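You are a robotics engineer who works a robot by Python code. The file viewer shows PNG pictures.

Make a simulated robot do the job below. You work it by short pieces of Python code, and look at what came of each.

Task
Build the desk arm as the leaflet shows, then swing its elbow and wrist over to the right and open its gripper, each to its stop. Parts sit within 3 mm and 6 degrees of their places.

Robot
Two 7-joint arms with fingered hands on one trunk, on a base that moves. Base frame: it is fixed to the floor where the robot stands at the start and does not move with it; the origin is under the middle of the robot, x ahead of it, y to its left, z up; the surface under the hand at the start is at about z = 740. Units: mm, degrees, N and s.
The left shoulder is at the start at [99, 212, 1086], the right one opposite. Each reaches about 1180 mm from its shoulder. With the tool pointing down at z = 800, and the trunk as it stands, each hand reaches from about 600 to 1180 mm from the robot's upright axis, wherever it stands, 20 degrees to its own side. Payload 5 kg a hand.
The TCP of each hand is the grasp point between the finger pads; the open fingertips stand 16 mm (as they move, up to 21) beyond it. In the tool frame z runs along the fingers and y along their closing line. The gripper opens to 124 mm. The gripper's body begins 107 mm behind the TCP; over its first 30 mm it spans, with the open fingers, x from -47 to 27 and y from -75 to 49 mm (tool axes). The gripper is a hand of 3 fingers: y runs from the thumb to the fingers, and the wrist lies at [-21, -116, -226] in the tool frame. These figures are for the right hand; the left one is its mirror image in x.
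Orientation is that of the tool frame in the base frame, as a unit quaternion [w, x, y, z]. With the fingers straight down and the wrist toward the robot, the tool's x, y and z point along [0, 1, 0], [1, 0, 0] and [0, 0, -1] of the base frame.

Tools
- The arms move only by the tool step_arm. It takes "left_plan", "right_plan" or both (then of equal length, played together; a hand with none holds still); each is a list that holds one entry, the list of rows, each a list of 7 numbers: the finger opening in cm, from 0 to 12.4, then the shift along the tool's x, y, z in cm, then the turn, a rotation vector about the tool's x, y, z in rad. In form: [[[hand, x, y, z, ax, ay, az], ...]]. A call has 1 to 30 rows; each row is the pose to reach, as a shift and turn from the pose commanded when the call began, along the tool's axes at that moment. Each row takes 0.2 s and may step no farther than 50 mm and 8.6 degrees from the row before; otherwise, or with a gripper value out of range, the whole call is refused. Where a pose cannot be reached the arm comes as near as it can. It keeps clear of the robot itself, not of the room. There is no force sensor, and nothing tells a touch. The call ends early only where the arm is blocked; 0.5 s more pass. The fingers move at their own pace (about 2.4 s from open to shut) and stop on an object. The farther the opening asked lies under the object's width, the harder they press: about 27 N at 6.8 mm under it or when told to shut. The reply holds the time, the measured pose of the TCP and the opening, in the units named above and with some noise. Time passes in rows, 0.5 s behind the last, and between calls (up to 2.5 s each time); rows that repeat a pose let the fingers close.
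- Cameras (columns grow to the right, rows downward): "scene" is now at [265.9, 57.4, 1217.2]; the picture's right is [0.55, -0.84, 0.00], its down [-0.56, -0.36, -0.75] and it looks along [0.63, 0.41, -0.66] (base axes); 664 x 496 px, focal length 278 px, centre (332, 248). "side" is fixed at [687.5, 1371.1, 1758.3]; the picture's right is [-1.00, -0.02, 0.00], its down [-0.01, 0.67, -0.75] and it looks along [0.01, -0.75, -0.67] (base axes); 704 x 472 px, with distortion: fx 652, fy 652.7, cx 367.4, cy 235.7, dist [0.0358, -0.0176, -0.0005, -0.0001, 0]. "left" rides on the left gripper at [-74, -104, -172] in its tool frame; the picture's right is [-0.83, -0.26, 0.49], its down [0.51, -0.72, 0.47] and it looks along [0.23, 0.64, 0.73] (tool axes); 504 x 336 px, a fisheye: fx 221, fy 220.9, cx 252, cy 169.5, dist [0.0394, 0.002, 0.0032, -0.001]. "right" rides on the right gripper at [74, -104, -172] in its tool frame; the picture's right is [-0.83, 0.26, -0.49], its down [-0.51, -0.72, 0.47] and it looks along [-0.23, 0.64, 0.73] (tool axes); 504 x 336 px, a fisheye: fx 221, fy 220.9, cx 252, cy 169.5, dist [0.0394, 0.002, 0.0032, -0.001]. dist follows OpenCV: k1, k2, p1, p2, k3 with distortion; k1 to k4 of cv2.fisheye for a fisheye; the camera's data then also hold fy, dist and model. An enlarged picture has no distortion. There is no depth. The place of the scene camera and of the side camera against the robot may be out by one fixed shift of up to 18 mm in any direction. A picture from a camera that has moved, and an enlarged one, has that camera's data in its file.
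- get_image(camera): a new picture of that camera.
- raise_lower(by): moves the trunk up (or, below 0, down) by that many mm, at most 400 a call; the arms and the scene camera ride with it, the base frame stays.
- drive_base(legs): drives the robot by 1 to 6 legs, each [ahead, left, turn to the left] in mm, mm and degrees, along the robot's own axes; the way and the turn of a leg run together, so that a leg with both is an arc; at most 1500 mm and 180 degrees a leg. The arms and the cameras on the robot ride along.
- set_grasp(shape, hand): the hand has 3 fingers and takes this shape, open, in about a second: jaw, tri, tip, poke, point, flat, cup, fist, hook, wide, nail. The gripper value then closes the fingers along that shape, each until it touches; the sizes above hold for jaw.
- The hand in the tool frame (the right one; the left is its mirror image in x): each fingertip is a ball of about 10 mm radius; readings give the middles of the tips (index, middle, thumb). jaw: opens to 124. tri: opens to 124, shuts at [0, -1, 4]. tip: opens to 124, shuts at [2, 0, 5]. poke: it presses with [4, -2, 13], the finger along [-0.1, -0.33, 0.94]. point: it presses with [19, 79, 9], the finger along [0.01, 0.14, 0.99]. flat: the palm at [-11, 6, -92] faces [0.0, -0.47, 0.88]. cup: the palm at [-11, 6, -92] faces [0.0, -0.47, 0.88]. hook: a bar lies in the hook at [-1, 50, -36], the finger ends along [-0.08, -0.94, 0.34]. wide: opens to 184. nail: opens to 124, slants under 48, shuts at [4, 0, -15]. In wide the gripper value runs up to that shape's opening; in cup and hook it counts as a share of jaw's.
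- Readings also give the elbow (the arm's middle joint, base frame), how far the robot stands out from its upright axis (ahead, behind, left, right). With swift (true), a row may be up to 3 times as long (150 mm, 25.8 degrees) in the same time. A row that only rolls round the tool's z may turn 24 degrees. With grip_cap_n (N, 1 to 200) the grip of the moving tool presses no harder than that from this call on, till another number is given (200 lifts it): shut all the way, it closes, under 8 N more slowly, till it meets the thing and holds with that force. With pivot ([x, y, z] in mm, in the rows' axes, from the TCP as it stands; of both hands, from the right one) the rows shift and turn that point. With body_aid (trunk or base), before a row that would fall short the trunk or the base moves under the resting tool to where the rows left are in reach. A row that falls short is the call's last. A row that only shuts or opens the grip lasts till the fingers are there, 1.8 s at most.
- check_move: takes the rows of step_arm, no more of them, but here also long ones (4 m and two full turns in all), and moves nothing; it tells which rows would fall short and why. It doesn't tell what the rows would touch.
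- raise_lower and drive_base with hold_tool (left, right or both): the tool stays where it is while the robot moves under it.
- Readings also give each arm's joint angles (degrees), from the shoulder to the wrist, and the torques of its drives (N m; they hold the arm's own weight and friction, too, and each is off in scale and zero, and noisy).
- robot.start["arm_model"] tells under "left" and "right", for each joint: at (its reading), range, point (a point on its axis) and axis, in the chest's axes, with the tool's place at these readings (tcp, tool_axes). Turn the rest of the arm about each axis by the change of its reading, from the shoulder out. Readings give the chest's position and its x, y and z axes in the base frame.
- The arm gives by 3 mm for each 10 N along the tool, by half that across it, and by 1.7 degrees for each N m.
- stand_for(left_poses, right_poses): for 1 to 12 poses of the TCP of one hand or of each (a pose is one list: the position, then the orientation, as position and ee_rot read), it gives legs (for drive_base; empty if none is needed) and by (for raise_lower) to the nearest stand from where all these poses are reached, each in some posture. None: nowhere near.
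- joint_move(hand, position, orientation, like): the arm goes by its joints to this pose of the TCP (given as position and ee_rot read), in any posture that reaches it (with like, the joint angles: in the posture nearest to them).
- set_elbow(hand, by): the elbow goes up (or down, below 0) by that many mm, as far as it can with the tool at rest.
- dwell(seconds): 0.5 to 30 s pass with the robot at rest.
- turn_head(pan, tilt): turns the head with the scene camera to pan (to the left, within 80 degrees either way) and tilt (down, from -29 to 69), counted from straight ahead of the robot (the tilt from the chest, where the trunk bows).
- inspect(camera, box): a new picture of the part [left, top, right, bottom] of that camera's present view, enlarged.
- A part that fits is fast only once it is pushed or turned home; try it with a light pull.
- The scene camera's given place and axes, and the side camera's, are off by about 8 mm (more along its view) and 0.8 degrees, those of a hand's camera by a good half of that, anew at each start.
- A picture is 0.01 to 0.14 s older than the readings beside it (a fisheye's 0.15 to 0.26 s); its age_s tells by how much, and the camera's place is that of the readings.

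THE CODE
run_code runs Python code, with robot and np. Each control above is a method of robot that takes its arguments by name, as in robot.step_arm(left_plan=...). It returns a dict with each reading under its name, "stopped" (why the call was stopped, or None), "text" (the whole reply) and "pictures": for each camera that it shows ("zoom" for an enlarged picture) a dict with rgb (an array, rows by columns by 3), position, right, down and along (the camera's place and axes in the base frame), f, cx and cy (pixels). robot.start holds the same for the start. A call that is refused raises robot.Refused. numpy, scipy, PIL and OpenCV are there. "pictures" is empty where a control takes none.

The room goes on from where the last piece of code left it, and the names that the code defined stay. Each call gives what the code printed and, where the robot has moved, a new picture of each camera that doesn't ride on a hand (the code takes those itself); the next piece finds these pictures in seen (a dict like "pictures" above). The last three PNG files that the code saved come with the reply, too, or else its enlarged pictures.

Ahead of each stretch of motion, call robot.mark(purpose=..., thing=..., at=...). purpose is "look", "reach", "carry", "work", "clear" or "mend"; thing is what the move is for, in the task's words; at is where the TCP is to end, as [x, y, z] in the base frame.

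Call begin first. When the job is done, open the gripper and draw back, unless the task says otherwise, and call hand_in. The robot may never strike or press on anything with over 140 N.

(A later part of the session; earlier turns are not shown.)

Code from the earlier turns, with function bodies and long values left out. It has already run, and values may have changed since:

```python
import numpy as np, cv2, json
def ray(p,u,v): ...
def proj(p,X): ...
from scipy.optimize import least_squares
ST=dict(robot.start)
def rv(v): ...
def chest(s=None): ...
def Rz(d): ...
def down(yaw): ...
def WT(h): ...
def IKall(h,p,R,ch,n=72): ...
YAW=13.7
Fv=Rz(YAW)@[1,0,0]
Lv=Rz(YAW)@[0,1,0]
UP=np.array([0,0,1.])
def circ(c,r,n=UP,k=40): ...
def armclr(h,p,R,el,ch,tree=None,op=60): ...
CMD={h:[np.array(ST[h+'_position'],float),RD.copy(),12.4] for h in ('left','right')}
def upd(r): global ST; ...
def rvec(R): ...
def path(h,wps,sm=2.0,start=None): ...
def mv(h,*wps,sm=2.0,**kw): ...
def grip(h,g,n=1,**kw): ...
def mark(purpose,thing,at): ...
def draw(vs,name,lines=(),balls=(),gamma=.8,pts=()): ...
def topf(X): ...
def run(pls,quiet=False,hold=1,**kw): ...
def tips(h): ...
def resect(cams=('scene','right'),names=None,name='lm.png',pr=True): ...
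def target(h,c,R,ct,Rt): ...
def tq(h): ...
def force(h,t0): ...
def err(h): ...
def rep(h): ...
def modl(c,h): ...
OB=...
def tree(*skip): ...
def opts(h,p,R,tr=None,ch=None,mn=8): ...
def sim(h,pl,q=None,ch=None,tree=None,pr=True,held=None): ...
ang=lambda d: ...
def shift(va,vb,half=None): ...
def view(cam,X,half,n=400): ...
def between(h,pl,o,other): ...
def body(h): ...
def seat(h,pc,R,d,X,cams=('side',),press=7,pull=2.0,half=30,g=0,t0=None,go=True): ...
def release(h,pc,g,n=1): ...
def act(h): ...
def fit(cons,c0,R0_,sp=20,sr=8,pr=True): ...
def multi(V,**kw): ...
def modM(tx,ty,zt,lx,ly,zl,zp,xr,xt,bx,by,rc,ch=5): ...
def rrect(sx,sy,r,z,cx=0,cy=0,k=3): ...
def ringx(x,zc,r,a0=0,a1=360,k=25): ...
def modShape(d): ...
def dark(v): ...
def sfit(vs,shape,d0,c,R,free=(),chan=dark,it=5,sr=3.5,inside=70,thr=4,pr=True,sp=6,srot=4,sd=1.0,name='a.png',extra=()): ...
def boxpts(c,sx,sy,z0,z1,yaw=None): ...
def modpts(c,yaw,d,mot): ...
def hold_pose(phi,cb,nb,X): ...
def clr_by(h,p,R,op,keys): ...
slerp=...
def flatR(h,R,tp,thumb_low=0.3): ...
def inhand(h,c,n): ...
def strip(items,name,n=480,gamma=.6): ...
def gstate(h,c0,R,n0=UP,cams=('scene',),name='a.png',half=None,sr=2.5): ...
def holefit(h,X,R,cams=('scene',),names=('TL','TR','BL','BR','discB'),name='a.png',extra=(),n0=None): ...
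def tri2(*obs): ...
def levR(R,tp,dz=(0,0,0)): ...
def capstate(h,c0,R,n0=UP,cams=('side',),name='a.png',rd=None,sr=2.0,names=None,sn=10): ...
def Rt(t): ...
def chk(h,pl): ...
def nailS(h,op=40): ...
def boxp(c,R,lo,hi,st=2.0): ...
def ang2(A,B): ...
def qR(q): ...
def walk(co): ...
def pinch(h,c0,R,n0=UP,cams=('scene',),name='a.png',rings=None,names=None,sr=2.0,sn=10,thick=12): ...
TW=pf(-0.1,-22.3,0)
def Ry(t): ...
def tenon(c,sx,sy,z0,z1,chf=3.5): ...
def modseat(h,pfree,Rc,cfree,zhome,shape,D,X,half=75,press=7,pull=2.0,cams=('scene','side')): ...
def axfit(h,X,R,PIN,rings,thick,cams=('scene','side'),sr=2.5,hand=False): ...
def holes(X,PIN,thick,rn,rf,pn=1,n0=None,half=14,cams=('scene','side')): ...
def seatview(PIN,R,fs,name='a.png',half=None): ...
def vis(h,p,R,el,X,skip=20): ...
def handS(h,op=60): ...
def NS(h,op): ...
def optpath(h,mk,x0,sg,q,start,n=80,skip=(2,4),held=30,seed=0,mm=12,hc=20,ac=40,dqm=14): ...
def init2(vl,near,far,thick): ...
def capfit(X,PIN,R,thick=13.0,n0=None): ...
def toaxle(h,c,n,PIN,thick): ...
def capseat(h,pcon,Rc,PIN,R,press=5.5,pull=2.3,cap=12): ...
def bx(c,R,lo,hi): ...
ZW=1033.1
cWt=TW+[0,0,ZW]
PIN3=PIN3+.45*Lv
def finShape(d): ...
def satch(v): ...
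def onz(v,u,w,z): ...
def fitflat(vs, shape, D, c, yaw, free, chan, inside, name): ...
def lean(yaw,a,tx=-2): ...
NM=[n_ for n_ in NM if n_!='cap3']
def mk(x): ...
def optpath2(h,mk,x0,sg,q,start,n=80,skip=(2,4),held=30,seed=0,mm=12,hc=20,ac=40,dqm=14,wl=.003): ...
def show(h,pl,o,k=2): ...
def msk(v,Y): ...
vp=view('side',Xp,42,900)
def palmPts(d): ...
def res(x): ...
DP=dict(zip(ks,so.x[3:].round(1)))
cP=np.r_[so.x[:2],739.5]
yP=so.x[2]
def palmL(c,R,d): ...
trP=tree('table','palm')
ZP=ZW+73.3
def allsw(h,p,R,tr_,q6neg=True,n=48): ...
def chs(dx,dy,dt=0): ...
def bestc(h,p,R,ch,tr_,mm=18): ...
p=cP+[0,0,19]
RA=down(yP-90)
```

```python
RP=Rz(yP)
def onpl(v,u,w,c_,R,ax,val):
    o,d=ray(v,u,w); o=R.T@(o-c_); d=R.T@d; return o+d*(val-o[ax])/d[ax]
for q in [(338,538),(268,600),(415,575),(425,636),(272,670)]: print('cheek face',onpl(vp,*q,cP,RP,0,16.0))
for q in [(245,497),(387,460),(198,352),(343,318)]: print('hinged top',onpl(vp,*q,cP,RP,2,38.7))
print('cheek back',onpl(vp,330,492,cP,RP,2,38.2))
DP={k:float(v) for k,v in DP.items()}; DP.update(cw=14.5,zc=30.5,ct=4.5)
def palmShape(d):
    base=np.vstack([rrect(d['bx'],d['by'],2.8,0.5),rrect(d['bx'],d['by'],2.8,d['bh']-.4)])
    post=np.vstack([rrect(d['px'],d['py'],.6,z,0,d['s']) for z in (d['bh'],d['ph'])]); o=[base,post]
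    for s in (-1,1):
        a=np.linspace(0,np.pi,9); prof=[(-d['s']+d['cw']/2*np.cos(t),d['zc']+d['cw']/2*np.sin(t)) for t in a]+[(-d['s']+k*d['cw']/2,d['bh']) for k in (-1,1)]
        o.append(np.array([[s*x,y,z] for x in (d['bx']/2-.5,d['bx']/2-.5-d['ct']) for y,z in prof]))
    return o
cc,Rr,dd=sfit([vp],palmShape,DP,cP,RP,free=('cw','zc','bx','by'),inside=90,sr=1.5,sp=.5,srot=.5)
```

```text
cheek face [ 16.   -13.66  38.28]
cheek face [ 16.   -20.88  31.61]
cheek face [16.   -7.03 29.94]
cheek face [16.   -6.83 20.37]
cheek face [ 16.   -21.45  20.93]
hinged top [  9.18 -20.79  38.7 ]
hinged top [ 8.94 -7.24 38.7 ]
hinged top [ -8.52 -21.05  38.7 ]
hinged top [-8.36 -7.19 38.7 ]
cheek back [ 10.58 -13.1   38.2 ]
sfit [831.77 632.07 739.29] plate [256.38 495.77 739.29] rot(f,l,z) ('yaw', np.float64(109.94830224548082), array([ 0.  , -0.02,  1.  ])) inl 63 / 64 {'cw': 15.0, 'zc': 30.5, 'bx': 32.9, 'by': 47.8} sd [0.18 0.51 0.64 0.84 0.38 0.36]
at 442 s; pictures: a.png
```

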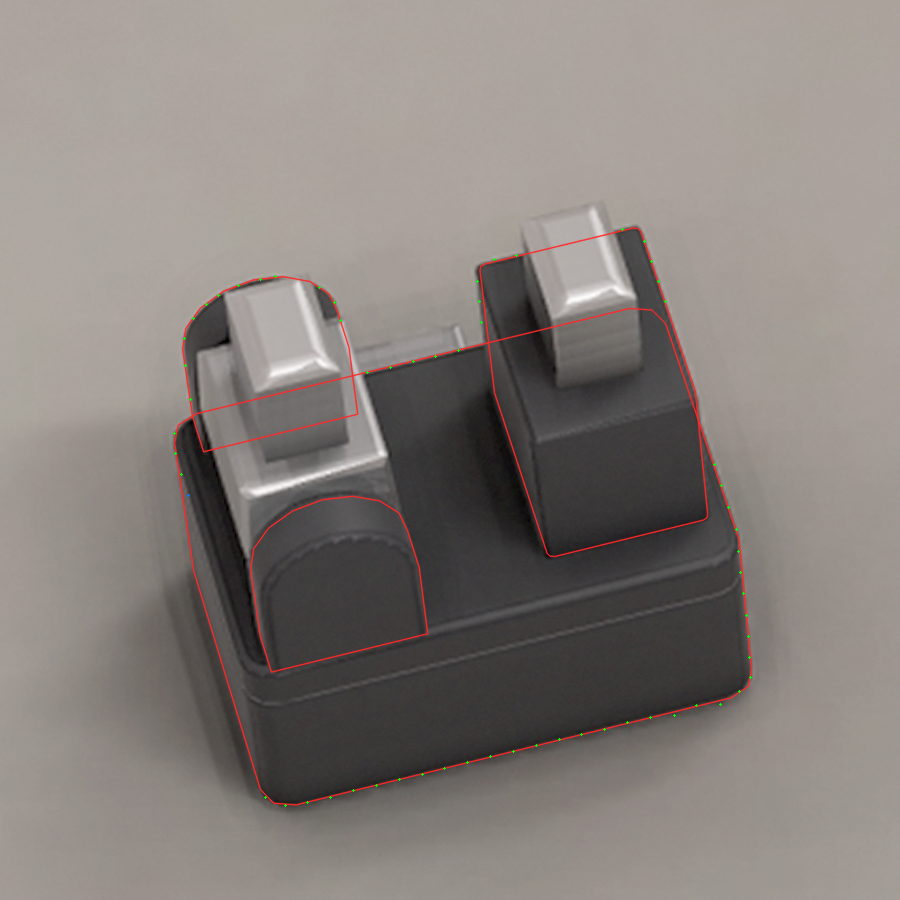

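```python
DP.update(cw=15.0,zc=30.5,bx=32.9,by=47.8); cP=np.array([831.85,631.7,739.5]); yP=109.9; RP=Rz(yP)
RgP=down(yP-90)@rv([0,np.radians(4),0])@rv([np.radians(1.5),0,0])
fm=np.array([3.75,31.5,5.0])     # middle between the two finger balls, tool frame
pgP=cP+RP@np.array([0,-31.5,29.3])-RgP@fm; print(pgP,[(RP.T@(pgP+RgP@np.array(t)-cP)).round(1) for t in ([-8.5,31.5,5],[16,31.5,5],[0,-32,3.3])])
tr=tree('table'); trP=tree('table','palm'); FORCE={}
print(bestc('left',pgP,RgP,chest(),trP),bestc('left',pgP,RgP,chest(),trP,10))
h='left'; p0,R0_,_=CMD[h]; phP=pgP+[0,0,55]
def mk(x):
    R1=rv(x[3:6]*.01)@slerp(R0_,RgP,.35); R2=rv(x[9:12]*.01)@slerp(R0_,RgP,.85)
    return [(p0-Fv*26,R0_,3.6,10),(x[0:3],R1,3.6,42),(x[6:9],R2,3.6,45),(phP,RgP,3.6,38)]
pl,x1=optpath2(h,mk,[670,220,1130,0,0,0,810,560,1000,0,0,0],np.array([20,25,20,12,12,12,20,25,25,10,10,10.]),None,(p0,R0_,3.6),n=150,skip=(4,1),seed=1,mm=10,hc=28,ac=45,dqm=14)
o=sim(h,pl,tree=tr); show(h,pl,o); chk(h,pl)
```

```text
[833.39 627.85 774.35] [array([-12.2, -31.5,  28.4]), array([ 12.2, -31.5,  30.2]), array([-4. , 31.9, 32.4])]
(24, [87, 53, -124, 73, 45, -31, 79], [407, 667, 1300]) (31, [92, 51, -135, 73, 45, -28, 86], [426, 654, 1322])
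[596.4, 171.3, 1157.8, 6.1, -65.0, -16.4, 839.8, 615.7, 912.6, -49.9, 20.9, 38.3] m 8 hand 25 arm 44 err 0.2 dq 12 rows 29 len 797 [ 72.  60. -93.  78.  45. -43.  62.]
left 29 rows; end q [ 72.  60. -93.  78.  45. -43.  62.] elbow [ 348.  699. 1261.] maxerr 0.2 margin 8 hand 4 arm 44 dq 12
[ 681.   61. 1081.] [0.98 0.2  0.01] [  87.   31. -124.  127.  -43.  -85.   32.] [ 522.  518. 1277.] 16 4 134 0
[ 666.   58. 1081.] [0.98 0.2  0.01] [  86.   30. -124.  128.  -44.  -87.   31.] [ 522.  514. 1271.] 15 9 139 1
[ 642.   83. 1100.] [0.97 0.23 0.05] [  84.   33. -125.  131.  -52.  -92.   34.] [ 508.  533. 1257.] 12 25 148 5
[ 615.  136. 1135.] [0.95 0.3  0.11] [  81.   37. -125.  134.  -65. -100.   40.] [ 480.  568. 1241.] 9 82 161 6
[ 608.  190. 1146.] [0.92 0.38 0.05] [  76.   43. -121.  136.  -70. -104.   48.] [ 445.  603. 1224.] 8 102 171 4
[ 635.  242. 1119.] [ 0.88  0.45 -0.16] [  72.   49. -113.  136.  -60. -103.   58.] [ 408.  638. 1217.] 8 67 173 5
[ 665.  296. 1089.] [ 0.8   0.47 -0.38] [  70.   54. -106.  135.  -46. -100.   70.] [ 373.  669. 1225.] 8 37 174 7
[ 694.  350. 1059.] [ 0.68  0.44 -0.58] [ 69.  60. -99. 133. -31. -93.  80.] [ 343.  696. 1244.] 11 26 152 8
[ 724.  404. 1030.] [ 0.53  0.37 -0.76] [ 71.  64. -95. 129. -14. -84.  87.] [ 318.  717. 1266.] 15 35 126 8
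[ 752.  456. 1001.] [ 0.38  0.26 -0.89] [ 72.  68. -91. 121.   2. -73.  89.] [ 300.  730. 1285.] 22 62 109 8
[782. 510. 971.] [ 0.21  0.11 -0.97] [ 74.  69. -89. 111.  21. -62.  86.] [ 295.  734. 1296.] 33 96 109 9
[811. 564. 941.] [ 0.05 -0.06 -1.  ] [ 76.  68. -89.  97.  42. -53.  76.] [ 307.  729. 1299.] 47 125 123 11
[835. 610. 906.] [-0.07 -0.18 -0.98] [ 76.  64. -89.  82.  61. -49.  62.] [ 334.  714. 1290.] 58 85 110 6
[835. 624. 854.] [-0.07 -0.03 -1.  ] [ 74.  61. -92.  79.  52. -45.  61.] [ 345.  703. 1271.] 55 63 67 7
[833. 628. 829.] [-0.05  0.06 -1.  ] [ 72.  60. -93.  78.  45. -43.  62.] [ 348.  699. 1261.] 54 40 44 1
every row is in reach
left fingertips at the last pose, as now bent (base frame): [[851.0, 629.0, 843.0], [830.0, 636.0, 901.0], [815.0, 618.0, 846.0]]
at 442 s; pictures: scene, side
```

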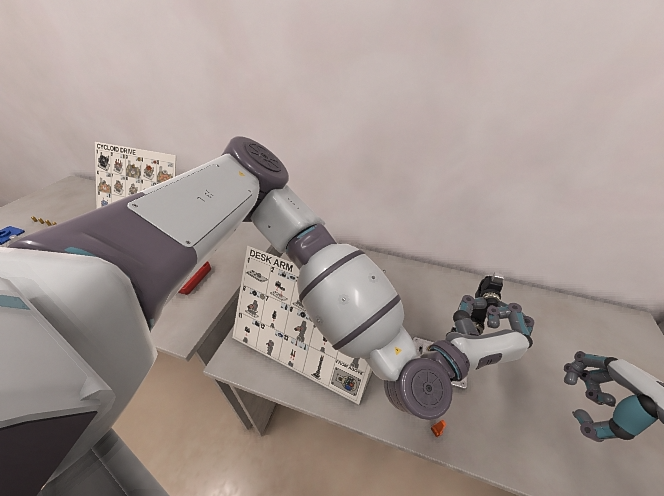

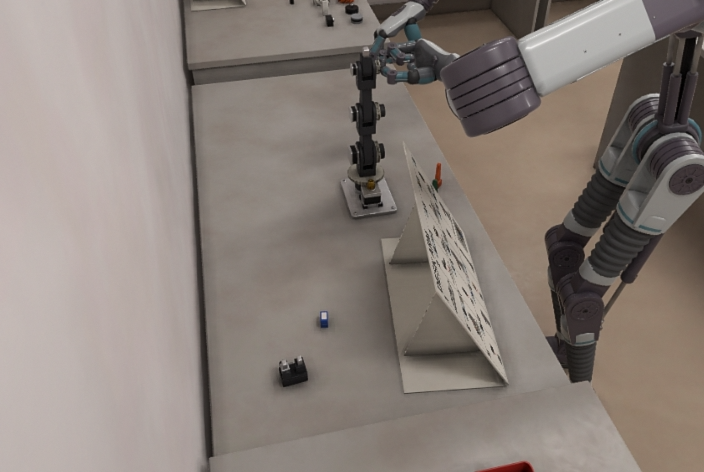

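```python
h='left'; phP=pgP+[0,0,95]
def mk(x):
    R1=rv(x[3:6]*.01)@slerp(R0_,RgP,.35); R2=rv(x[9:12]*.01)@slerp(R0_,RgP,.85)
    return [(p0-Fv*26,R0_,3.6,10),(x[0:3],R1,3.6,42),(x[6:9],R2,3.6,45),(phP,RgP,3.6,38)]
x0=x1.copy(); x0[6:12]=[805,545,950,-20,10,20]
pl,x1=optpath2(h,mk,x0,np.array([20,25,20,12,12,12,15,20,20,10,10,10.]),None,(p0,R0_,3.6),n=150,skip=(4,1),seed=2,mm=9,hc=30,ac=70,dqm=14)
o=sim(h,pl,tree=tr); show(h,pl,o,3)
assert min(a[4] for a in o[4:])>22 and min(a[5] for a in o)>55
mark('clear','small cap',p0-Fv*26)
grip(h,3.6,n=1,hold=0,quiet=True,grip_cap_n=200)
mark('reach','gripper block',pgP)
run({h:pl},hold=0)
vl=[view(c_,PIN3-Fv*36,25,600) for c_ in ('scene','side')]
draw(vl,'a.png',[circ(PIN3-Fv*42.55,3.3,Fv),circ(PIN3-Fv*42,10.3,Fv),circ(PIN3-Fv*29,15,Fv)],gamma=.6)
allsw('left',phP,RgP,trP)
```

```text
[602.5, 86.6, 1169.8, 13.0, -81.6, -27.5, 804.6, 501.6, 1001.9, -35.5, -27.1, -2.3] m 12 hand 30 arm 87 err 0.2 dq 10 rows 29 len 785 [  87.   61. -110.   82.   49.  -42.   66.]
left 29 rows; end q [  87.   61. -110.   82.   49.  -42.   66.] elbow [ 359.  704. 1317.] maxerr 0.2 margin 12 hand 4 arm 87 dq 10
[ 681.   61. 1081.] [0.98 0.2  0.01] [  87.   31. -124.  127.  -43.  -85.   32.] [ 522.  518. 1277.] 16 4 134 0
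[ 656.   58. 1087.] [0.98 0.2  0.04] [  85.   30. -125.  129.  -47.  -89.   31.] [ 521.  514. 1265.] 15 17 141 2
[ 622.   75. 1138.] [0.95 0.21 0.22] [  82.   31. -126.  129.  -67.  -98.   37.] [ 510.  521. 1241.] 14 63 140 7
[ 621.  125. 1154.] [0.94 0.3  0.18] [  77.   36. -121.  129.  -75. -102.   47.] [ 478.  556. 1214.] 12 90 141 5
[ 665.  215. 1118.] [ 0.93  0.35 -0.16] [  73.   47. -112.  132.  -61.  -98.   67.] [ 417.  629. 1217.] 12 60 152 6
[ 708.  302. 1082.] [ 0.83  0.3  -0.48] [  73.   58. -105.  132.  -42.  -88.   85.] [ 358.  690. 1252.] 12 45 145 6
[ 751.  392. 1046.] [ 0.66  0.16 -0.74] [  77.   68. -101.  127.  -21.  -68.   99.] [ 300.  732. 1295.] 17 61 117 7
[ 793.  479. 1010.] [ 0.44 -0.03 -0.9 ] [ 81.  73. -99. 114.   3. -46.  99.] [ 270.  748. 1323.] 29 95 107 8
[818. 559. 942.] [ 0.19 -0.02 -0.98] [  86.   69. -105.   99.   29.  -40.   83.] [ 301.  736. 1327.] 42 97 99 7
[832. 622. 875.] [-0.03  0.05 -1.  ] [  87.   62. -110.   83.   47.  -42.   68.] [ 353.  708. 1319.] 37 86 88 4
left t 450.3 cmd [833.39 627.85 869.35] err(f,l,z) [-0.47  0.29  0.34] rot [-0.1  0.1 -0.3] w 37.0 
  q [  84.   62. -106.   82.   49.  -43.   64.] el [ 355.  706. 1307.] tips [[-3.3, 28.5, -14.1], [12.5, -3.8, -56.6], [-3.2, -29.0, -16.5]]
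[ 31.  22.  10.  82.   9. -74.   6.] [313. 490. 988.] 40 73 -21
[ 30.  27.   4.  82.  13. -73.  11.] [ 303.  522. 1000.] 41 73 -15
[ 30.  32.  -2.  82.  17. -72.  16.] [ 295.  553. 1016.] 43 73 -9
[ 31.  36.  -8.  82.  21. -70.  21.] [ 290.  582. 1035.] 44 73 -2
[ 32.  41. -14.  82.  25. -68.  26.] [ 287.  610. 1058.] 46 73 5
[ 34.  46. -21.  82.  29. -66.  31.] [ 287.  634. 1084.] 49 73 14
[ 37.  50. -29.  82.  32. -63.  36.] [ 290.  656. 1112.] 51 73 23
[ 41.  54. -39.  82.  35. -60.  41.] [ 295.  674. 1142.] 54 73 33
[ 47.  57. -49.  82.  38. -57.  45.] [ 302.  689. 1174.] 57 73 43
[ 54.  60. -61.  82.  41. -54.  50.] [ 311.  700. 1207.] 60 73 53
[ 63.  62. -75.  82.  44. -51.  55.] [ 323.  706. 1240.] 62 73 63
[ 73.  62. -90.  82.  46. -47.  59.] [ 337.  708. 1273.] 57 73 74
[  83.   62. -104.   82.   48.  -43.   64.] [ 352.  706. 1305.] 42 73 83
[  92.   60. -118.   82.   50.  -40.   69.] [ 369.  700. 1336.] 29 73 91
[ 100.   57. -130.   82.   51.  -36.   75.] [ 387.  690. 1365.] 16 73 99
[ 106.   54. -141.   82.   52.  -32.   80.] [ 406.  675. 1392.] 6 73 106
[ 107.    1.  143.   82.  -52.  -26. -103.] [ 581.  333. 1424.] 4 73 113
[104.  -2. 137.  82. -52. -30. -96.] [ 584.  306. 1401.] 9 73 113
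[100.  -6. 131.  82. -52. -34. -90.] [ 584.  281. 1375.] 16 73 113
[ 96.  -9. 125.  82. -51. -38. -85.] [ 582.  259. 1347.] 14 73 111
[ 92. -11. 118.  82. -49. -42. -79.] [ 577.  241. 1317.] 11 73 104
[ 88. -13. 111.  82. -47. -45. -74.] [ 569.  226. 1285.] 9 73 94
[ 83. -15. 104.  82. -45. -49. -70.] [ 560.  216. 1252.] 8 73 82
[ 78. -15.  97.  82. -42. -53. -65.] [ 548.  209. 1219.] 7 73 69
[ 74. -16.  90.  82. -40. -56. -60.] [ 534.  207. 1186.] 7 73 55
[ 69. -15.  83.  82. -37. -59. -55.] [ 519.  209. 1154.] 7 73 41
[ 64. -15.  76.  82. -34. -62. -51.] [ 502.  215. 1123.] 8 73 28
[ 59. -13.  69.  82. -30. -65. -46.] [ 484.  226. 1094.] 9 73 14
[ 55. -11.  62.  82. -27. -67. -41.] [ 466.  240. 1067.] 11 73 1
[ 51.  -9.  56.  82. -23. -69. -36.] [ 446.  258. 1043.] 14 73 -8
[ 47.  -6.  49.  82. -19. -71. -31.] [ 427.  280. 1023.] 17 73 -15
[ 44.  -3.  43.  82. -15. -73. -26.] [ 408.  304. 1005.] 20 73 -22
[-65. 139.  15.  82.  48. -20. 103.] [ 463.  611. 1454.] 1 73 113
[-64. 143.   8.  82.  43. -16. 114.] [ 482.  584. 1467.] 2 73 113
[-63. 148.   2.  82.  33. -13. 131.] [ 500.  554. 1476.] 0 73 113
at 450 s; pictures: scene, side, a.png
```

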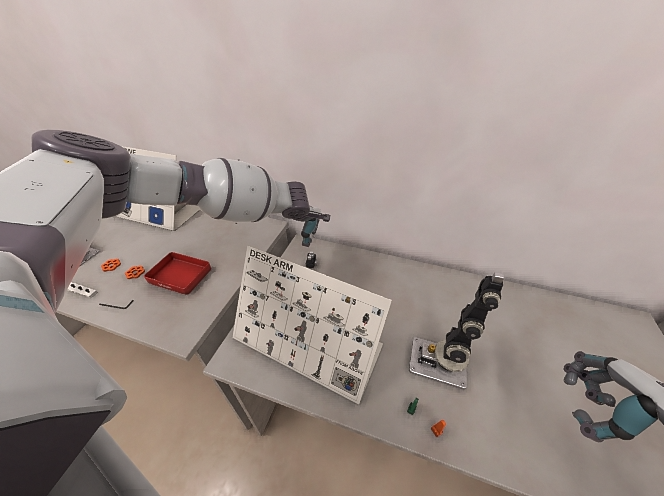

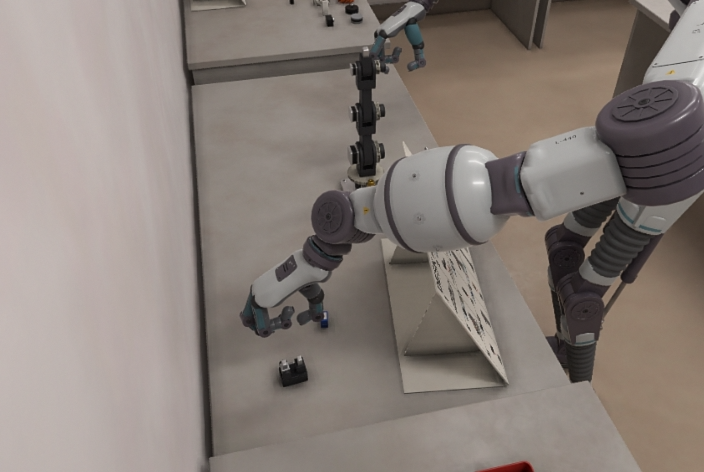

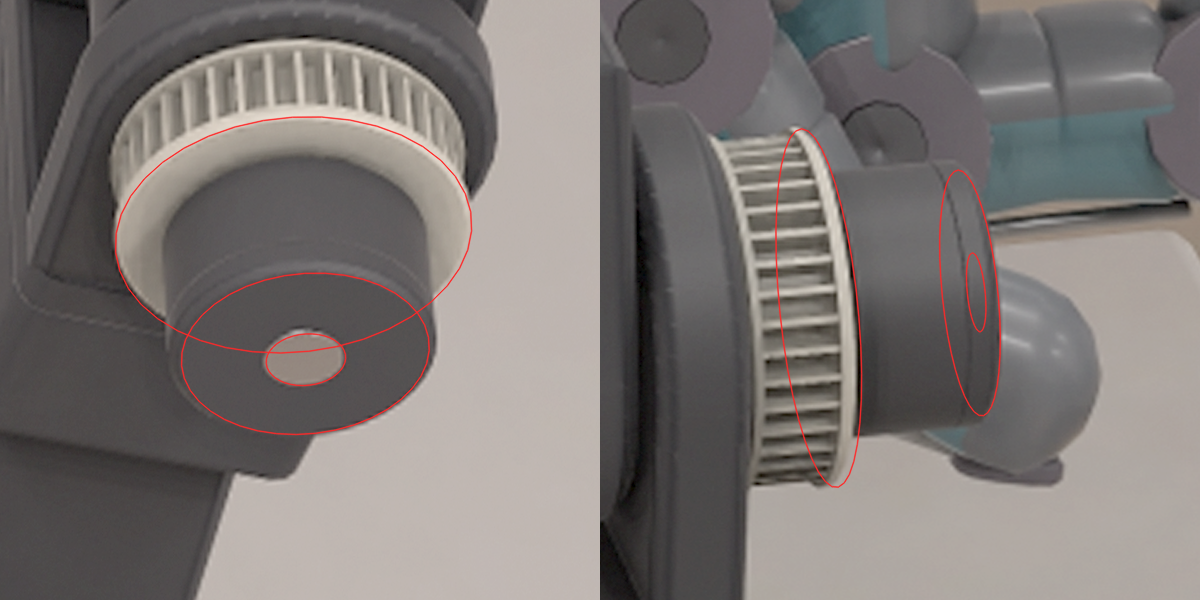

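```python
h='left'
upd(robot.set_elbow(hand='left',by=72)); upd(robot.set_grasp(shape='jaw',hand='left')); CMD[h][2]=12.4; rep(h)
ph2=pgP+[0,0,24]
pl=path(h,[(ph2,RgP,6.0,12)]); o=sim(h,pl+path(h,[(pgP,RgP,6.0,8)],start=(ph2,RgP,6.0)),tree=trP)
assert min(a[5] for a in o)>18
run({h:pl},hold=1)
resect(('scene','side'),names=NM,pr=False)
vv=[view(c_,cP+[0,0,32],55,640) for c_ in ('scene','side','left')]
draw(vv,'a.png',palmL(cP,RP,DP),tips(h),gamma=.6)
print([(RP.T@(t-cP)).round(1) for t in tips(h)])
```

```text
left t 452.8 cmd [833.39 627.85 869.35] err(f,l,z) [ 0.65  1.04 -0.24] rot [-0.1 -0.  -0.2] w 112.4 
  q [ 103.   55. -137.   81.   52.  -33.   78.] el [ 398.  682. 1382.] tips [[-7.8, 69.4, 5.4], [15.2, 62.3, 4.9], [-0.9, -70.2, 3.5]]
left 13 rows; end q [  87.   53. -126.   72.   45.  -30.   80.] elbow [ 409.  663. 1303.] maxerr 0.2 margin 13 hand 82 arm 25 dq 1
left t 455.2 cmd [833.39 627.85 798.35] err(f,l,z) [ 0.53  0.88 -0.79] rot [ 0.   0.1 -0.2] w 58.7 
  q [  89.   55. -124.   75.   47.  -32.   77.] el [ 395.  674. 1312.] tips [[-8.4, 39.3, 5.7], [15.4, 38.9, 5.0], [0.1, -39.8, 4.8]]
[array([-11.4, -39.9,  49.8]), array([ 12.3, -39.6,  52.2]), array([-2.8, 39.2, 53.4])]
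at 455 s; pictures: scene, side, lm.png, a.png
```

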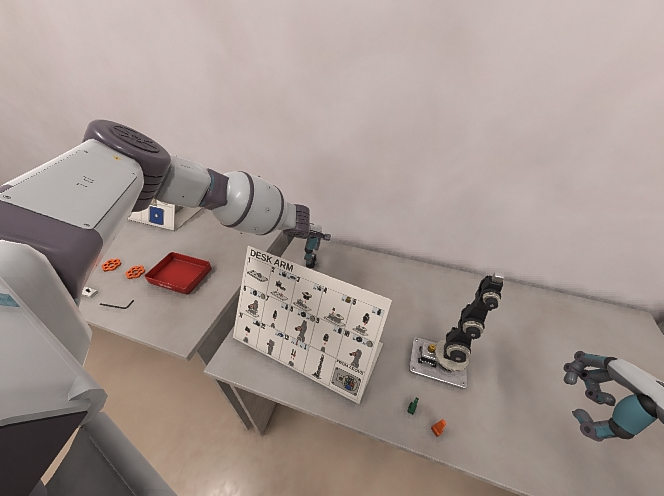

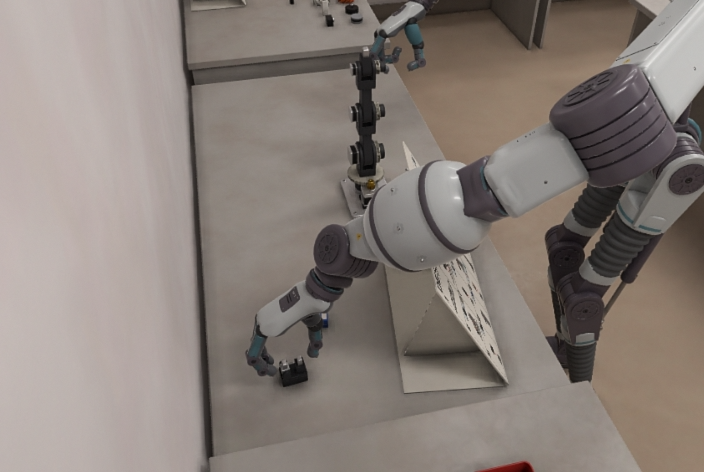

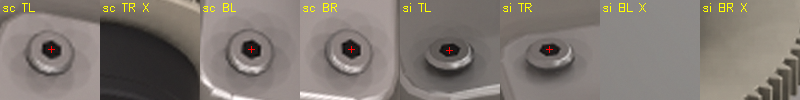

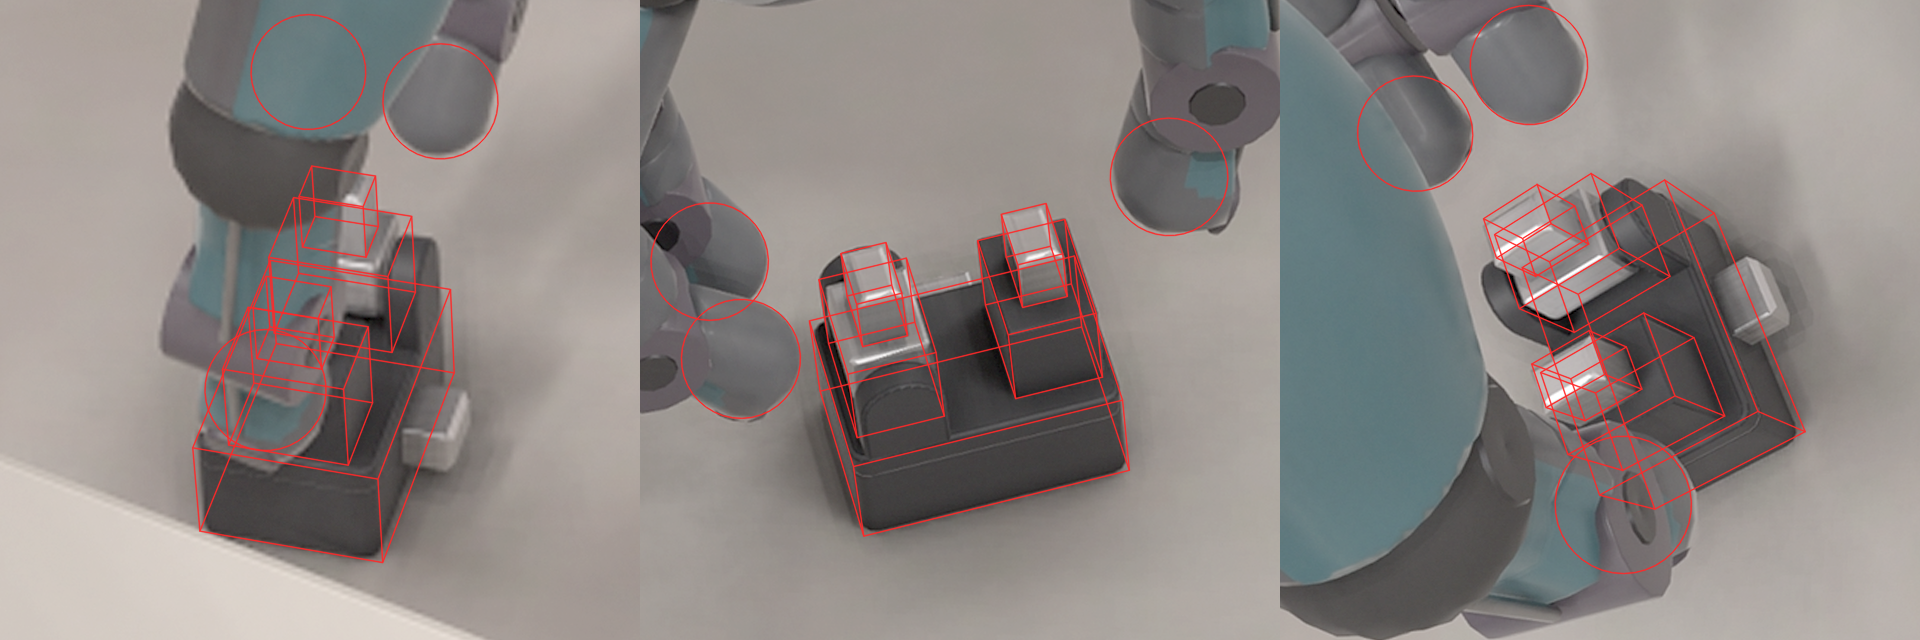

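```python
h='left'
v=vv[0]
a=onpl(v,403,428,cP,RP,0,-16.45); b=onpl(v,405,468,cP,RP,0,-16.45); print('root near top/bottom',a,b)
print('tip near top',onpl(v,450,434,cP,RP,2,a[2]),'tip far top',onpl(v,465,391,cP,RP,2,a[2]), 'side',onpl(vp,458,328,cP,RP,2,a[2]))
pg=CMD[h][0]+RP@np.array([-.4,0,-21.7]); t0=tq(h)
mv(h,(pg,RgP,6.0,7),sm=1,quiet=True,hold=0); print(err(h),force(h,t0),ST['left_joint angles'])
grip(h,0,n=2,grip_cap_n=25,hold=0)
mark('carry','gripper block',TW*[1,1,0]+[0,0,ZP+35])
mv(h,(pg+[0,0,5],RgP,0,5),(pg+[0,0,25],RgP,0,10),sm=1)
vv=[view(c_,cP+[0,0,50],45,700) for c_ in ('scene','side')]
cH,RH,_=sfit(vv,palmShape,DP,cP+[0,0,25],RP,inside=90,sr=2.5)
print([(RH.T@(t-cH)).round(1) for t in tips(h)])
```

```text
root near top/bottom [-16.45   8.14  17.41] [-16.45   8.21   7.69]
tip near top [-24.71   7.71  17.41] tip far top [-24.52  -3.03  17.41] side [-20.7    5.26  17.41]
[1.01 1.05 0.67] [-1.32  0.99  1.68] [86.1, 53.6, -122.8, 72.7, 45.4, -31.1, 77.9]
left t 458.0 cmd [833.53 627.47 776.65] err(f,l,z) [1.01 1.12 0.66] rot [-0.  -0.  -0.3] w 38.2 
  q [  86.   54. -123.   73.   45.  -31.   78.] el [ 402.  668. 1296.] tips [[-9.2, 27.3, 4.9], [14.4, 28.7, 4.5], [-0.1, -31.1, 2.7]]
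left t 459.3 cmd [833.53 627.47 801.65] err(f,l,z) [-0.22  1.17  1.04] rot [ 0.   0.1 -0.3] w 37.2 
  q [  89.   55. -124.   76.   47.  -33.   77.] el [ 394.  677. 1313.] tips [[-7.5, 26.7, 5.1], [15.5, 27.0, 4.6], [-0.1, -31.1, 2.7]]
sfit [829.95 631.9  766.18] plate [254.57 496.05 766.18] rot(f,l,z) ('yaw', np.float64(110.21037521264175), array([ 0.01, -0.03,  1.  ])) inl 92 / 97 {} sd [0.14 0.15 0.12 0.51 0.42 0.31]
[array([-10.4, -28.8,  29.1]), array([ 12.5, -29.4,  30.5]), array([-2.6, 28.8, 33.4])]
at 459 s; pictures: scene, side, a.png
```

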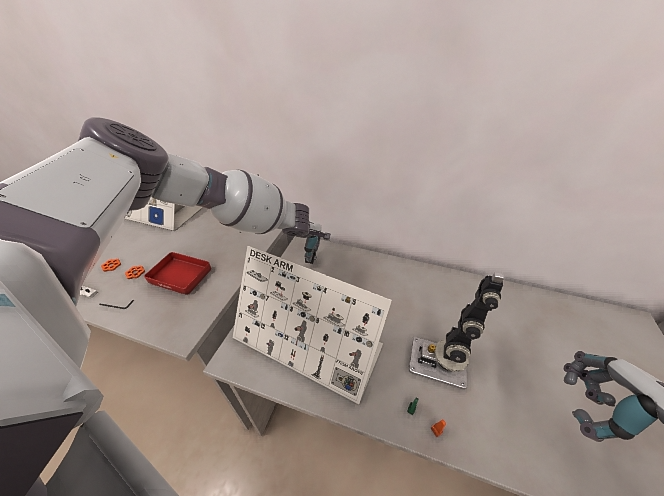

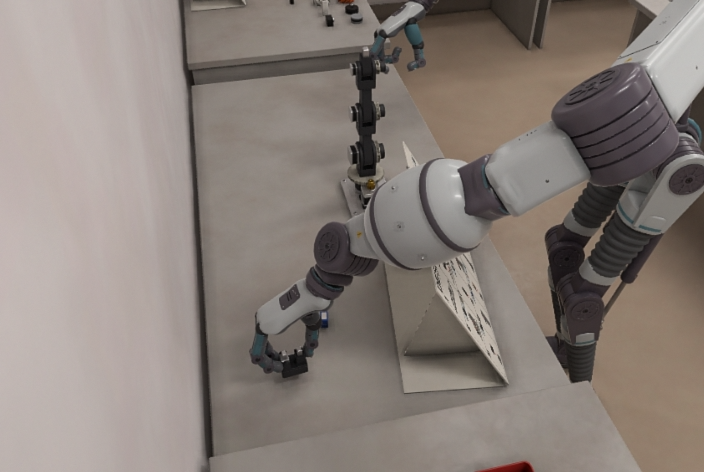

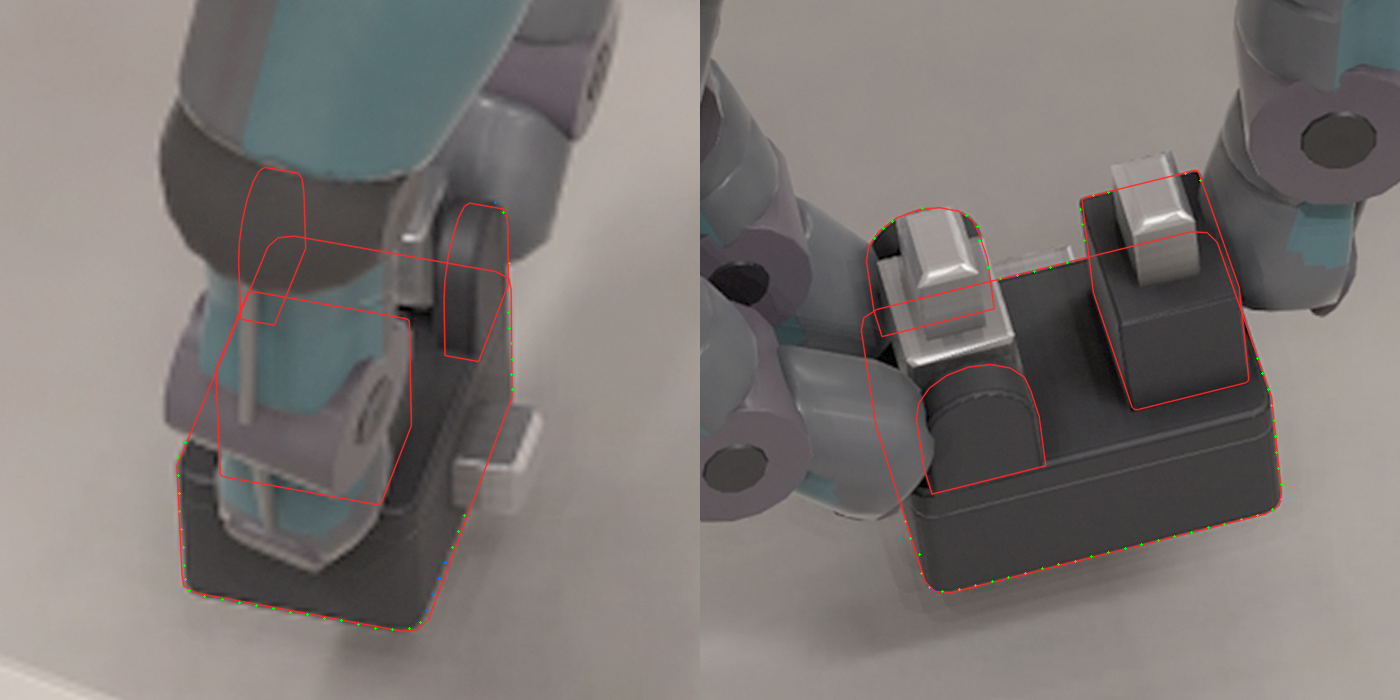

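```python
cT=np.r_[cWt[:2],ZP]+.45*Lv; print(cT,topf(cT))
vt=[view(c_,cT+UP*6,20,700) for c_ in ('scene','side')]
draw(vt,'a.png',tenon(cT*[1,1,0],12.5,16,ZP,ZP+13.3)+bx(cT,Rz(YAW),[-11,-10.75,-8],[11,10.75,0]),gamma=.6)
h='left'
pe,Re=target(h,cH,RH,cT+UP*24,Rz(YAW)); print(pe,ang(Re[:,1]))
Q,EL,mg=IKall(h,pe,Re,chest(),36)
for q,e,m in zip(Q,EL,mg):
    if m>10 and q[5]<0: print(q.round(),e.round(),int(m),vis(h,pe,Re,e,cT+UP*15))
```

```text
[ 707.78   67.85 1106.4 ] [  -0.1   -21.85 1106.4 ]
[ 704.02   65.   1166.01] -76.28531906287856
[  57.   17.  -32.  108.   64. -101.  -17.] [ 476.  426. 1100.] 14 {'scene': 57, 'side': 29}
[ 62.  24. -40. 108.  70. -93. -14.] [ 485.  472. 1139.] 22 {'scene': 57, 'side': 29}
[ 68.  29. -49. 108.  76. -85. -11.] [ 492.  511. 1185.] 30 {'scene': 57, 'side': 32}
[ 76.  34. -60. 108.  81. -77. -10.] [ 497.  541. 1238.] 35 {'scene': 57, 'side': 39}
[ 84.  37. -71. 108.  86. -68.  -9.] [ 500.  562. 1295.] 35 {'scene': 57, 'side': 49}
[ 94.  39. -83. 108.  91. -60.  -9.] [ 500.  573. 1356.] 35 {'scene': 57, 'side': 64}
[104.  39. -96. 108.  97. -52.  -9.] [ 498.  573. 1417.] 35 {'scene': 57, 'side': 64}
[ 114.   37. -108.  108.  104.  -43.  -11.] [ 494.  563. 1477.] 35 {'scene': 57, 'side': 64}
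[ 122.   34. -119.  108.  113.  -35.  -16.] [ 488.  543. 1534.] 27 {'scene': 57, 'side': 64}
[ 130.   30. -130.  108.  125.  -28.  -23.] [ 480.  514. 1587.] 17 {'scene': 57, 'side': 64}
at 459 s; pictures: a.png
```

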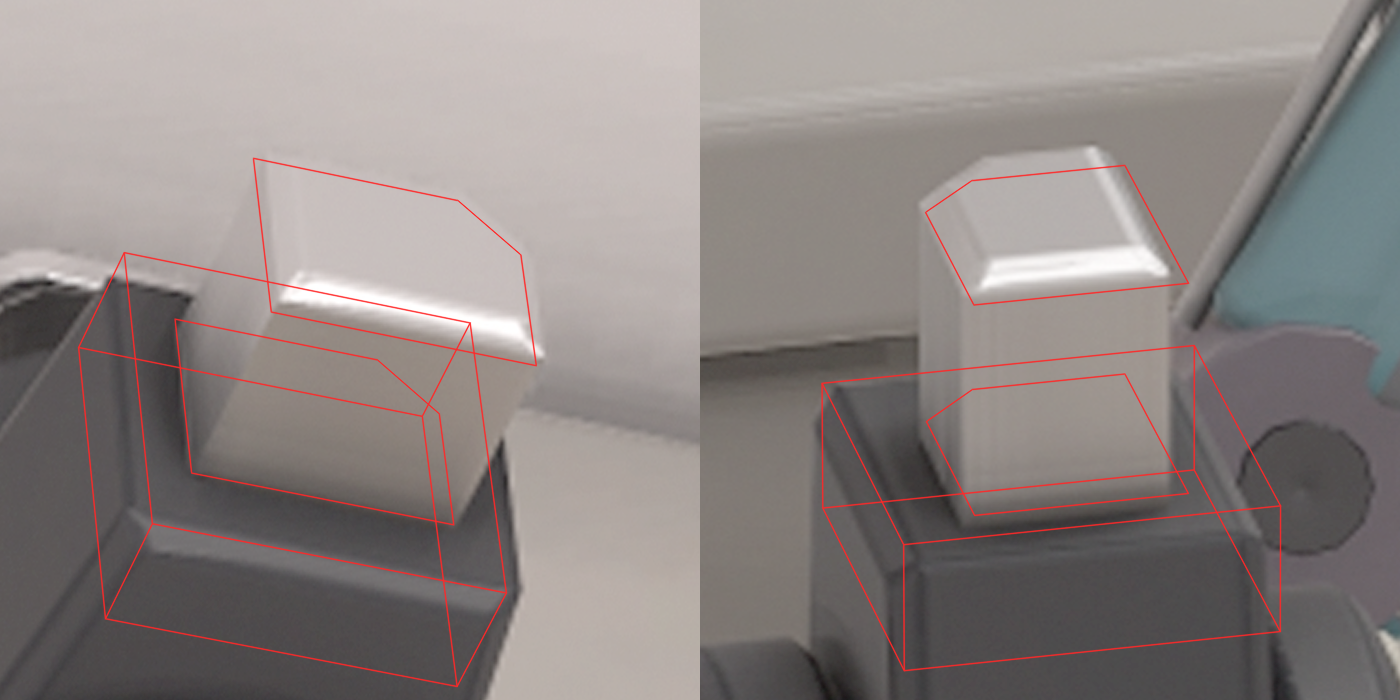

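```python
ob=[(0,(-1,1,1),(277,308)),(0,(-1,-1,1),(545,360)),(0,(-1,1,0),(197,471)),(0,(-1,-1,0),(452,520)),(1,(1,1,1),(262,292)),(1,(-1,1,1),(470,273)),(1,(1,1,0),(262,527)),(1,(-1,1,0),(468,505))]
def res(x):
    return np.concatenate([proj(vt[i],cT+Rz(YAW)@np.array([x[0]+m[0]*x[3]/2,x[1]+m[1]*x[4]/2,x[2]+m[2]*x[5]]))-np.array(u) for i,m,u in ob])
so=least_squares(res,[0,0,0,12.5,16,14]); print(so.x,np.abs(so.fun).max())
cT=cT+Rz(YAW)@so.x[:3]; print(cT,topf(cT)); ZP=cT[2]
pS,RS,_=CMD[h]
pe,Re=target(h,cH,RH,cT+UP*24,Rz(YAW))
def mk(x):
    R1=rv(x[3:6]*.01)@slerp(RS,Re,.15); R2=rv(x[9:12]*.01)@slerp(RS,Re,.85)
    return [(pS+[0,0,40],RS,0,22),(x[0:3],R1,0,42),(x[6:9],R2,0,45),(pe+UP*22,Re,0,30),(pe,Re,0,10)]
tr=tree('table','palm')
pl,x1=optpath2(h,mk,[810,530,1010,0,0,0,735,170,1200,0,0,0],np.array([20,25,20,8,8,12,15,20,10,8,8,10.]),None,CMD[h],n=100,skip=(2,4),seed=2,mm=15,hc=60,ac=38,dqm=12,held=43)
o=sim(h,pl,tree=tr,held=43); show(h,pl,o,2)
```

```text
[ 0.72 -0.54 -0.81 12.17 15.78 14.28] 6.7828081483422125
[ 708.61   67.5  1105.59] [   0.62  -22.39 1105.59]
[825.9, 473.8, 948.1, 31.6, -13.9, -6.7, 713.4, 96.6, 1219.5, -8.4, 13.8, -9.0] m 22 hand 61 arm 46 err 0.2 dq 11 rows 24 len 747 [ 115.   37. -110.  108.  106.  -41.  -12.]
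left 24 rows; end q [ 115.   37. -110.  108.  106.  -41.  -12.] elbow [ 493.  559. 1489.] maxerr 0.2 margin 22 hand 34 arm 46 dq 11
[834. 627. 806.] [-0.05  0.06 -1.  ] [  90.   55. -124.   76.   47.  -33.   77.] [ 396.  678. 1316.] 23 85 46 0
[833. 620. 838.] [-0.04  0.07 -1.  ] [  93.   57. -124.   80.   46.  -36.   76.] [ 388.  687. 1334.] 23 90 69 2
[830. 565. 885.] [ 0.01  0.19 -0.98] [  97.   57. -124.   91.   37.  -45.   78.] [ 387.  689. 1353.] 23 96 95 5
[827. 500. 930.] [ 0.08  0.31 -0.95] [ 100.   56. -124.  100.   30.  -54.   77.] [ 401.  679. 1371.] 22 92 107 4
[813. 430. 979.] [ 0.12  0.31 -0.94] [ 106.   55. -124.  107.   33.  -54.   69.] [ 404.  676. 1398.] 22 98 145 4
[ 793.  363. 1028.] [ 0.1   0.23 -0.97] [ 112.   55. -125.  111.   45.  -48.   56.] [ 402.  674. 1430.] 22 135 199 6
[ 772.  292. 1079.] [ 0.07  0.14 -0.99] [ 117.   52. -124.  113.   62.  -42.   41.] [ 410.  661. 1466.] 22 131 256 9
[ 752.  225. 1127.] [ 0.02  0.07 -1.  ] [ 121.   49. -122.  112.   82.  -39.   23.] [ 423.  641. 1493.] 24 108 278 10
[ 731.  154. 1178.] [-0.05  0.01 -1.  ] [ 120.   45. -115.  109.  102.  -41.    3.] [ 446.  615. 1500.] 31 62 289 9
[ 713.   95. 1206.] [-0.07 -0.01 -1.  ] [ 117.   40. -109.  106.  112.  -45.   -9.] [ 473.  584. 1497.] 37 69 288 4
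[ 705.   67. 1183.] [ 0.02  0.03 -1.  ] [ 116.   37. -110.  108.  108.  -43.  -12.] [ 490.  562. 1495.] 36 49 257 2
[ 705.   65. 1167.] [ 0.03  0.04 -1.  ] [ 116.   37. -110.  108.  106.  -42.  -12.] [ 493.  559. 1490.] 36 36 242 0
at 459 s; pictures: none, as the robot has not moved
```

```python
h='left'; OB.pop('palm',None)
mark('carry','gripper block',pe-UP*24)
run({h:pl},hold=1)
resect(('scene','side'),names=NM,pr=False)
vv=[view(c_,cT+UP*36,46,800) for c_ in ('scene','side')]
cH,RH,_=sfit(vv,palmShape,DP,cT+UP*24,Rz(YAW),inside=90,sr=3.5); print(topf(cH)-topf(cT))
```

```text
left t 464.6 cmd [ 704.85   64.65 1165.2 ] err(f,l,z) [-1.35 -0.21 -0.63] rot [-0.1  0.1  0. ] w 37.0 
  q [ 116.   37. -111.  108.  106.  -41.  -12.] el [ 493.  561. 1489.] tips [[-7.5, 26.7, 5.1], [15.5, 27.0, 4.6], [-0.1, -31.1, 2.7]]
sfit [ 705.31   66.57 1128.91] plate [  -2.81  -22.5  1128.91] rot(f,l,z) [ 0.89  1.79 -0.28] inl 77 / 81 {} sd [0.13 0.11 0.1  0.3  0.45 0.26]
[-3.43 -0.11 23.31]
at 465 s; pictures: scene, side, lm.png, a.png
```

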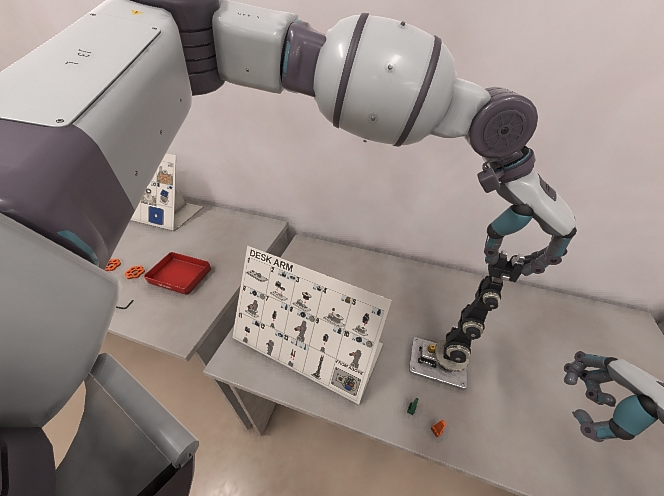

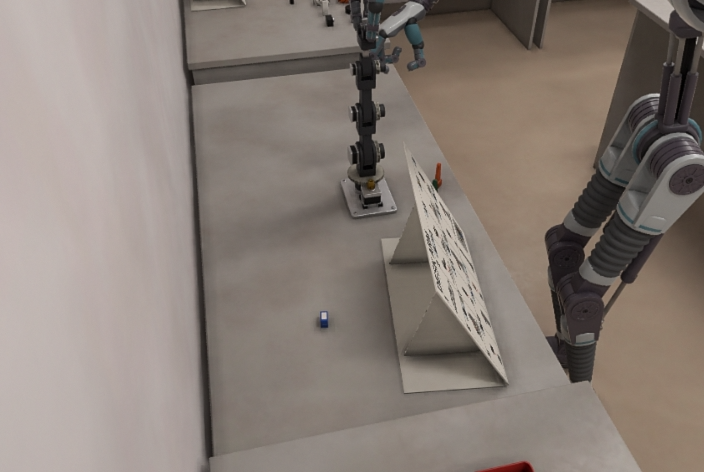

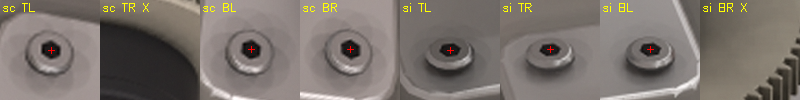

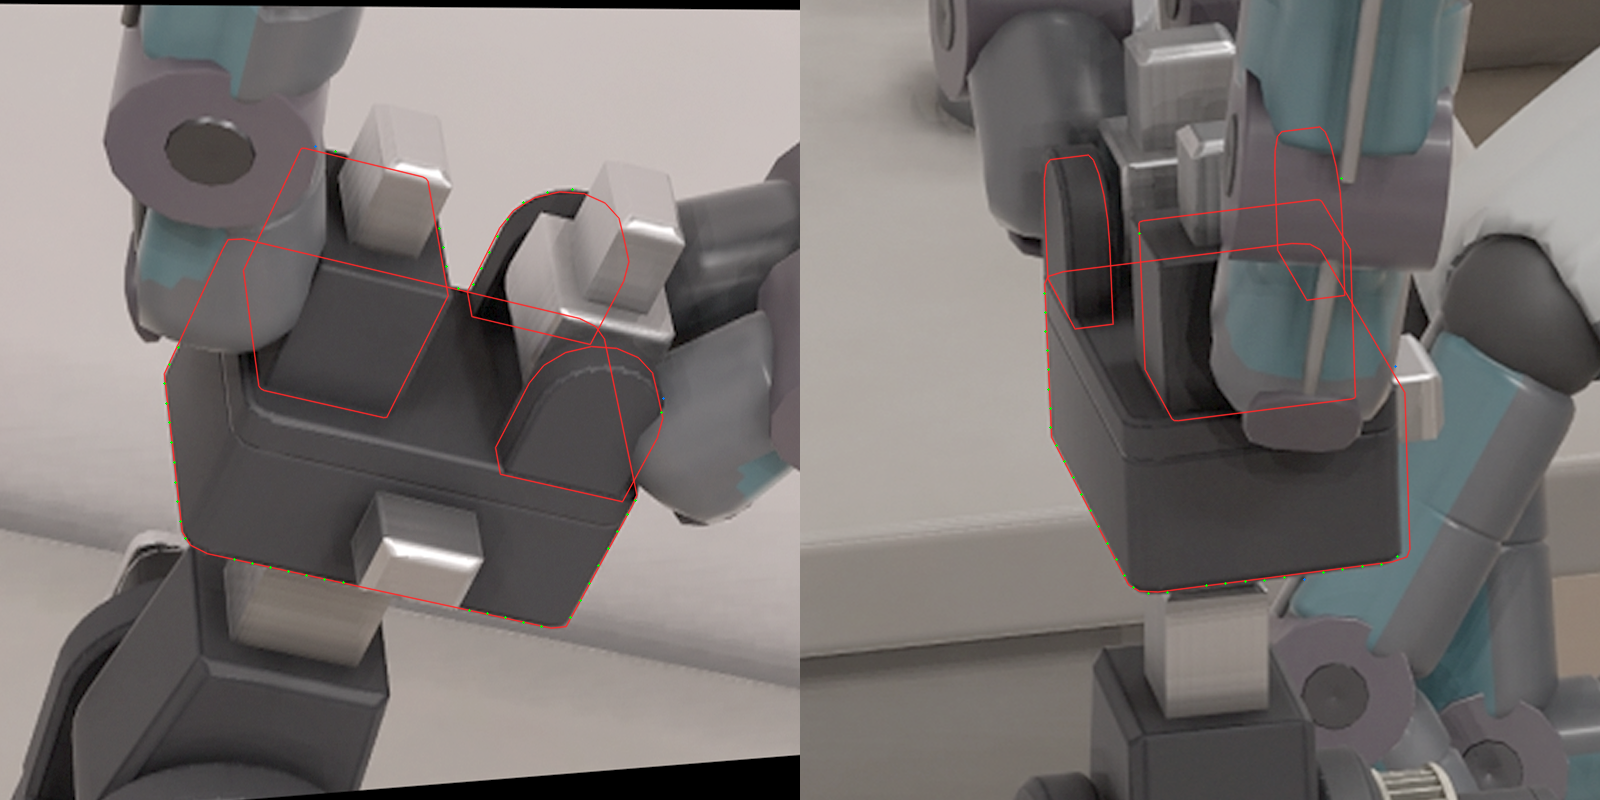

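```python
h='left'; Rt=rv(rvec(Rz(YAW)@RH.T)*.85)@RH
pc,Rc=target(h,cH,RH,cT+UP*20,Rt); t0=tq(h)
mv(h,(pc,Rc,0,3,1.5),(pc-UP*12,Rc,0,3.5),sm=1,quiet=True); print(err(h),force(h,t0),ST[h+'_gripper_width'])
vv=[view(c_,cT+UP*20,46,800) for c_ in ('scene','side')]
cH,RH,_=sfit(vv,palmShape,DP,cT+UP*8,Rz(YAW),inside=90,sr=2.5); print(topf(cH)-topf(cT))
```

```text
[-0.75 -0.28  0.54] [ 1.39 -0.28  0.32] 37.0
sfit [ 709.01   67.07 1114.56] plate [   0.9   -22.9  1114.56] rot(f,l,z) [-0.89  0.69 -1.8 ] inl 66 / 69 {} sd [0.12 0.15 0.13 0.35 0.57 0.25]
[ 0.29 -0.51  8.97]
at 466 s; pictures: scene, side, a.png
```

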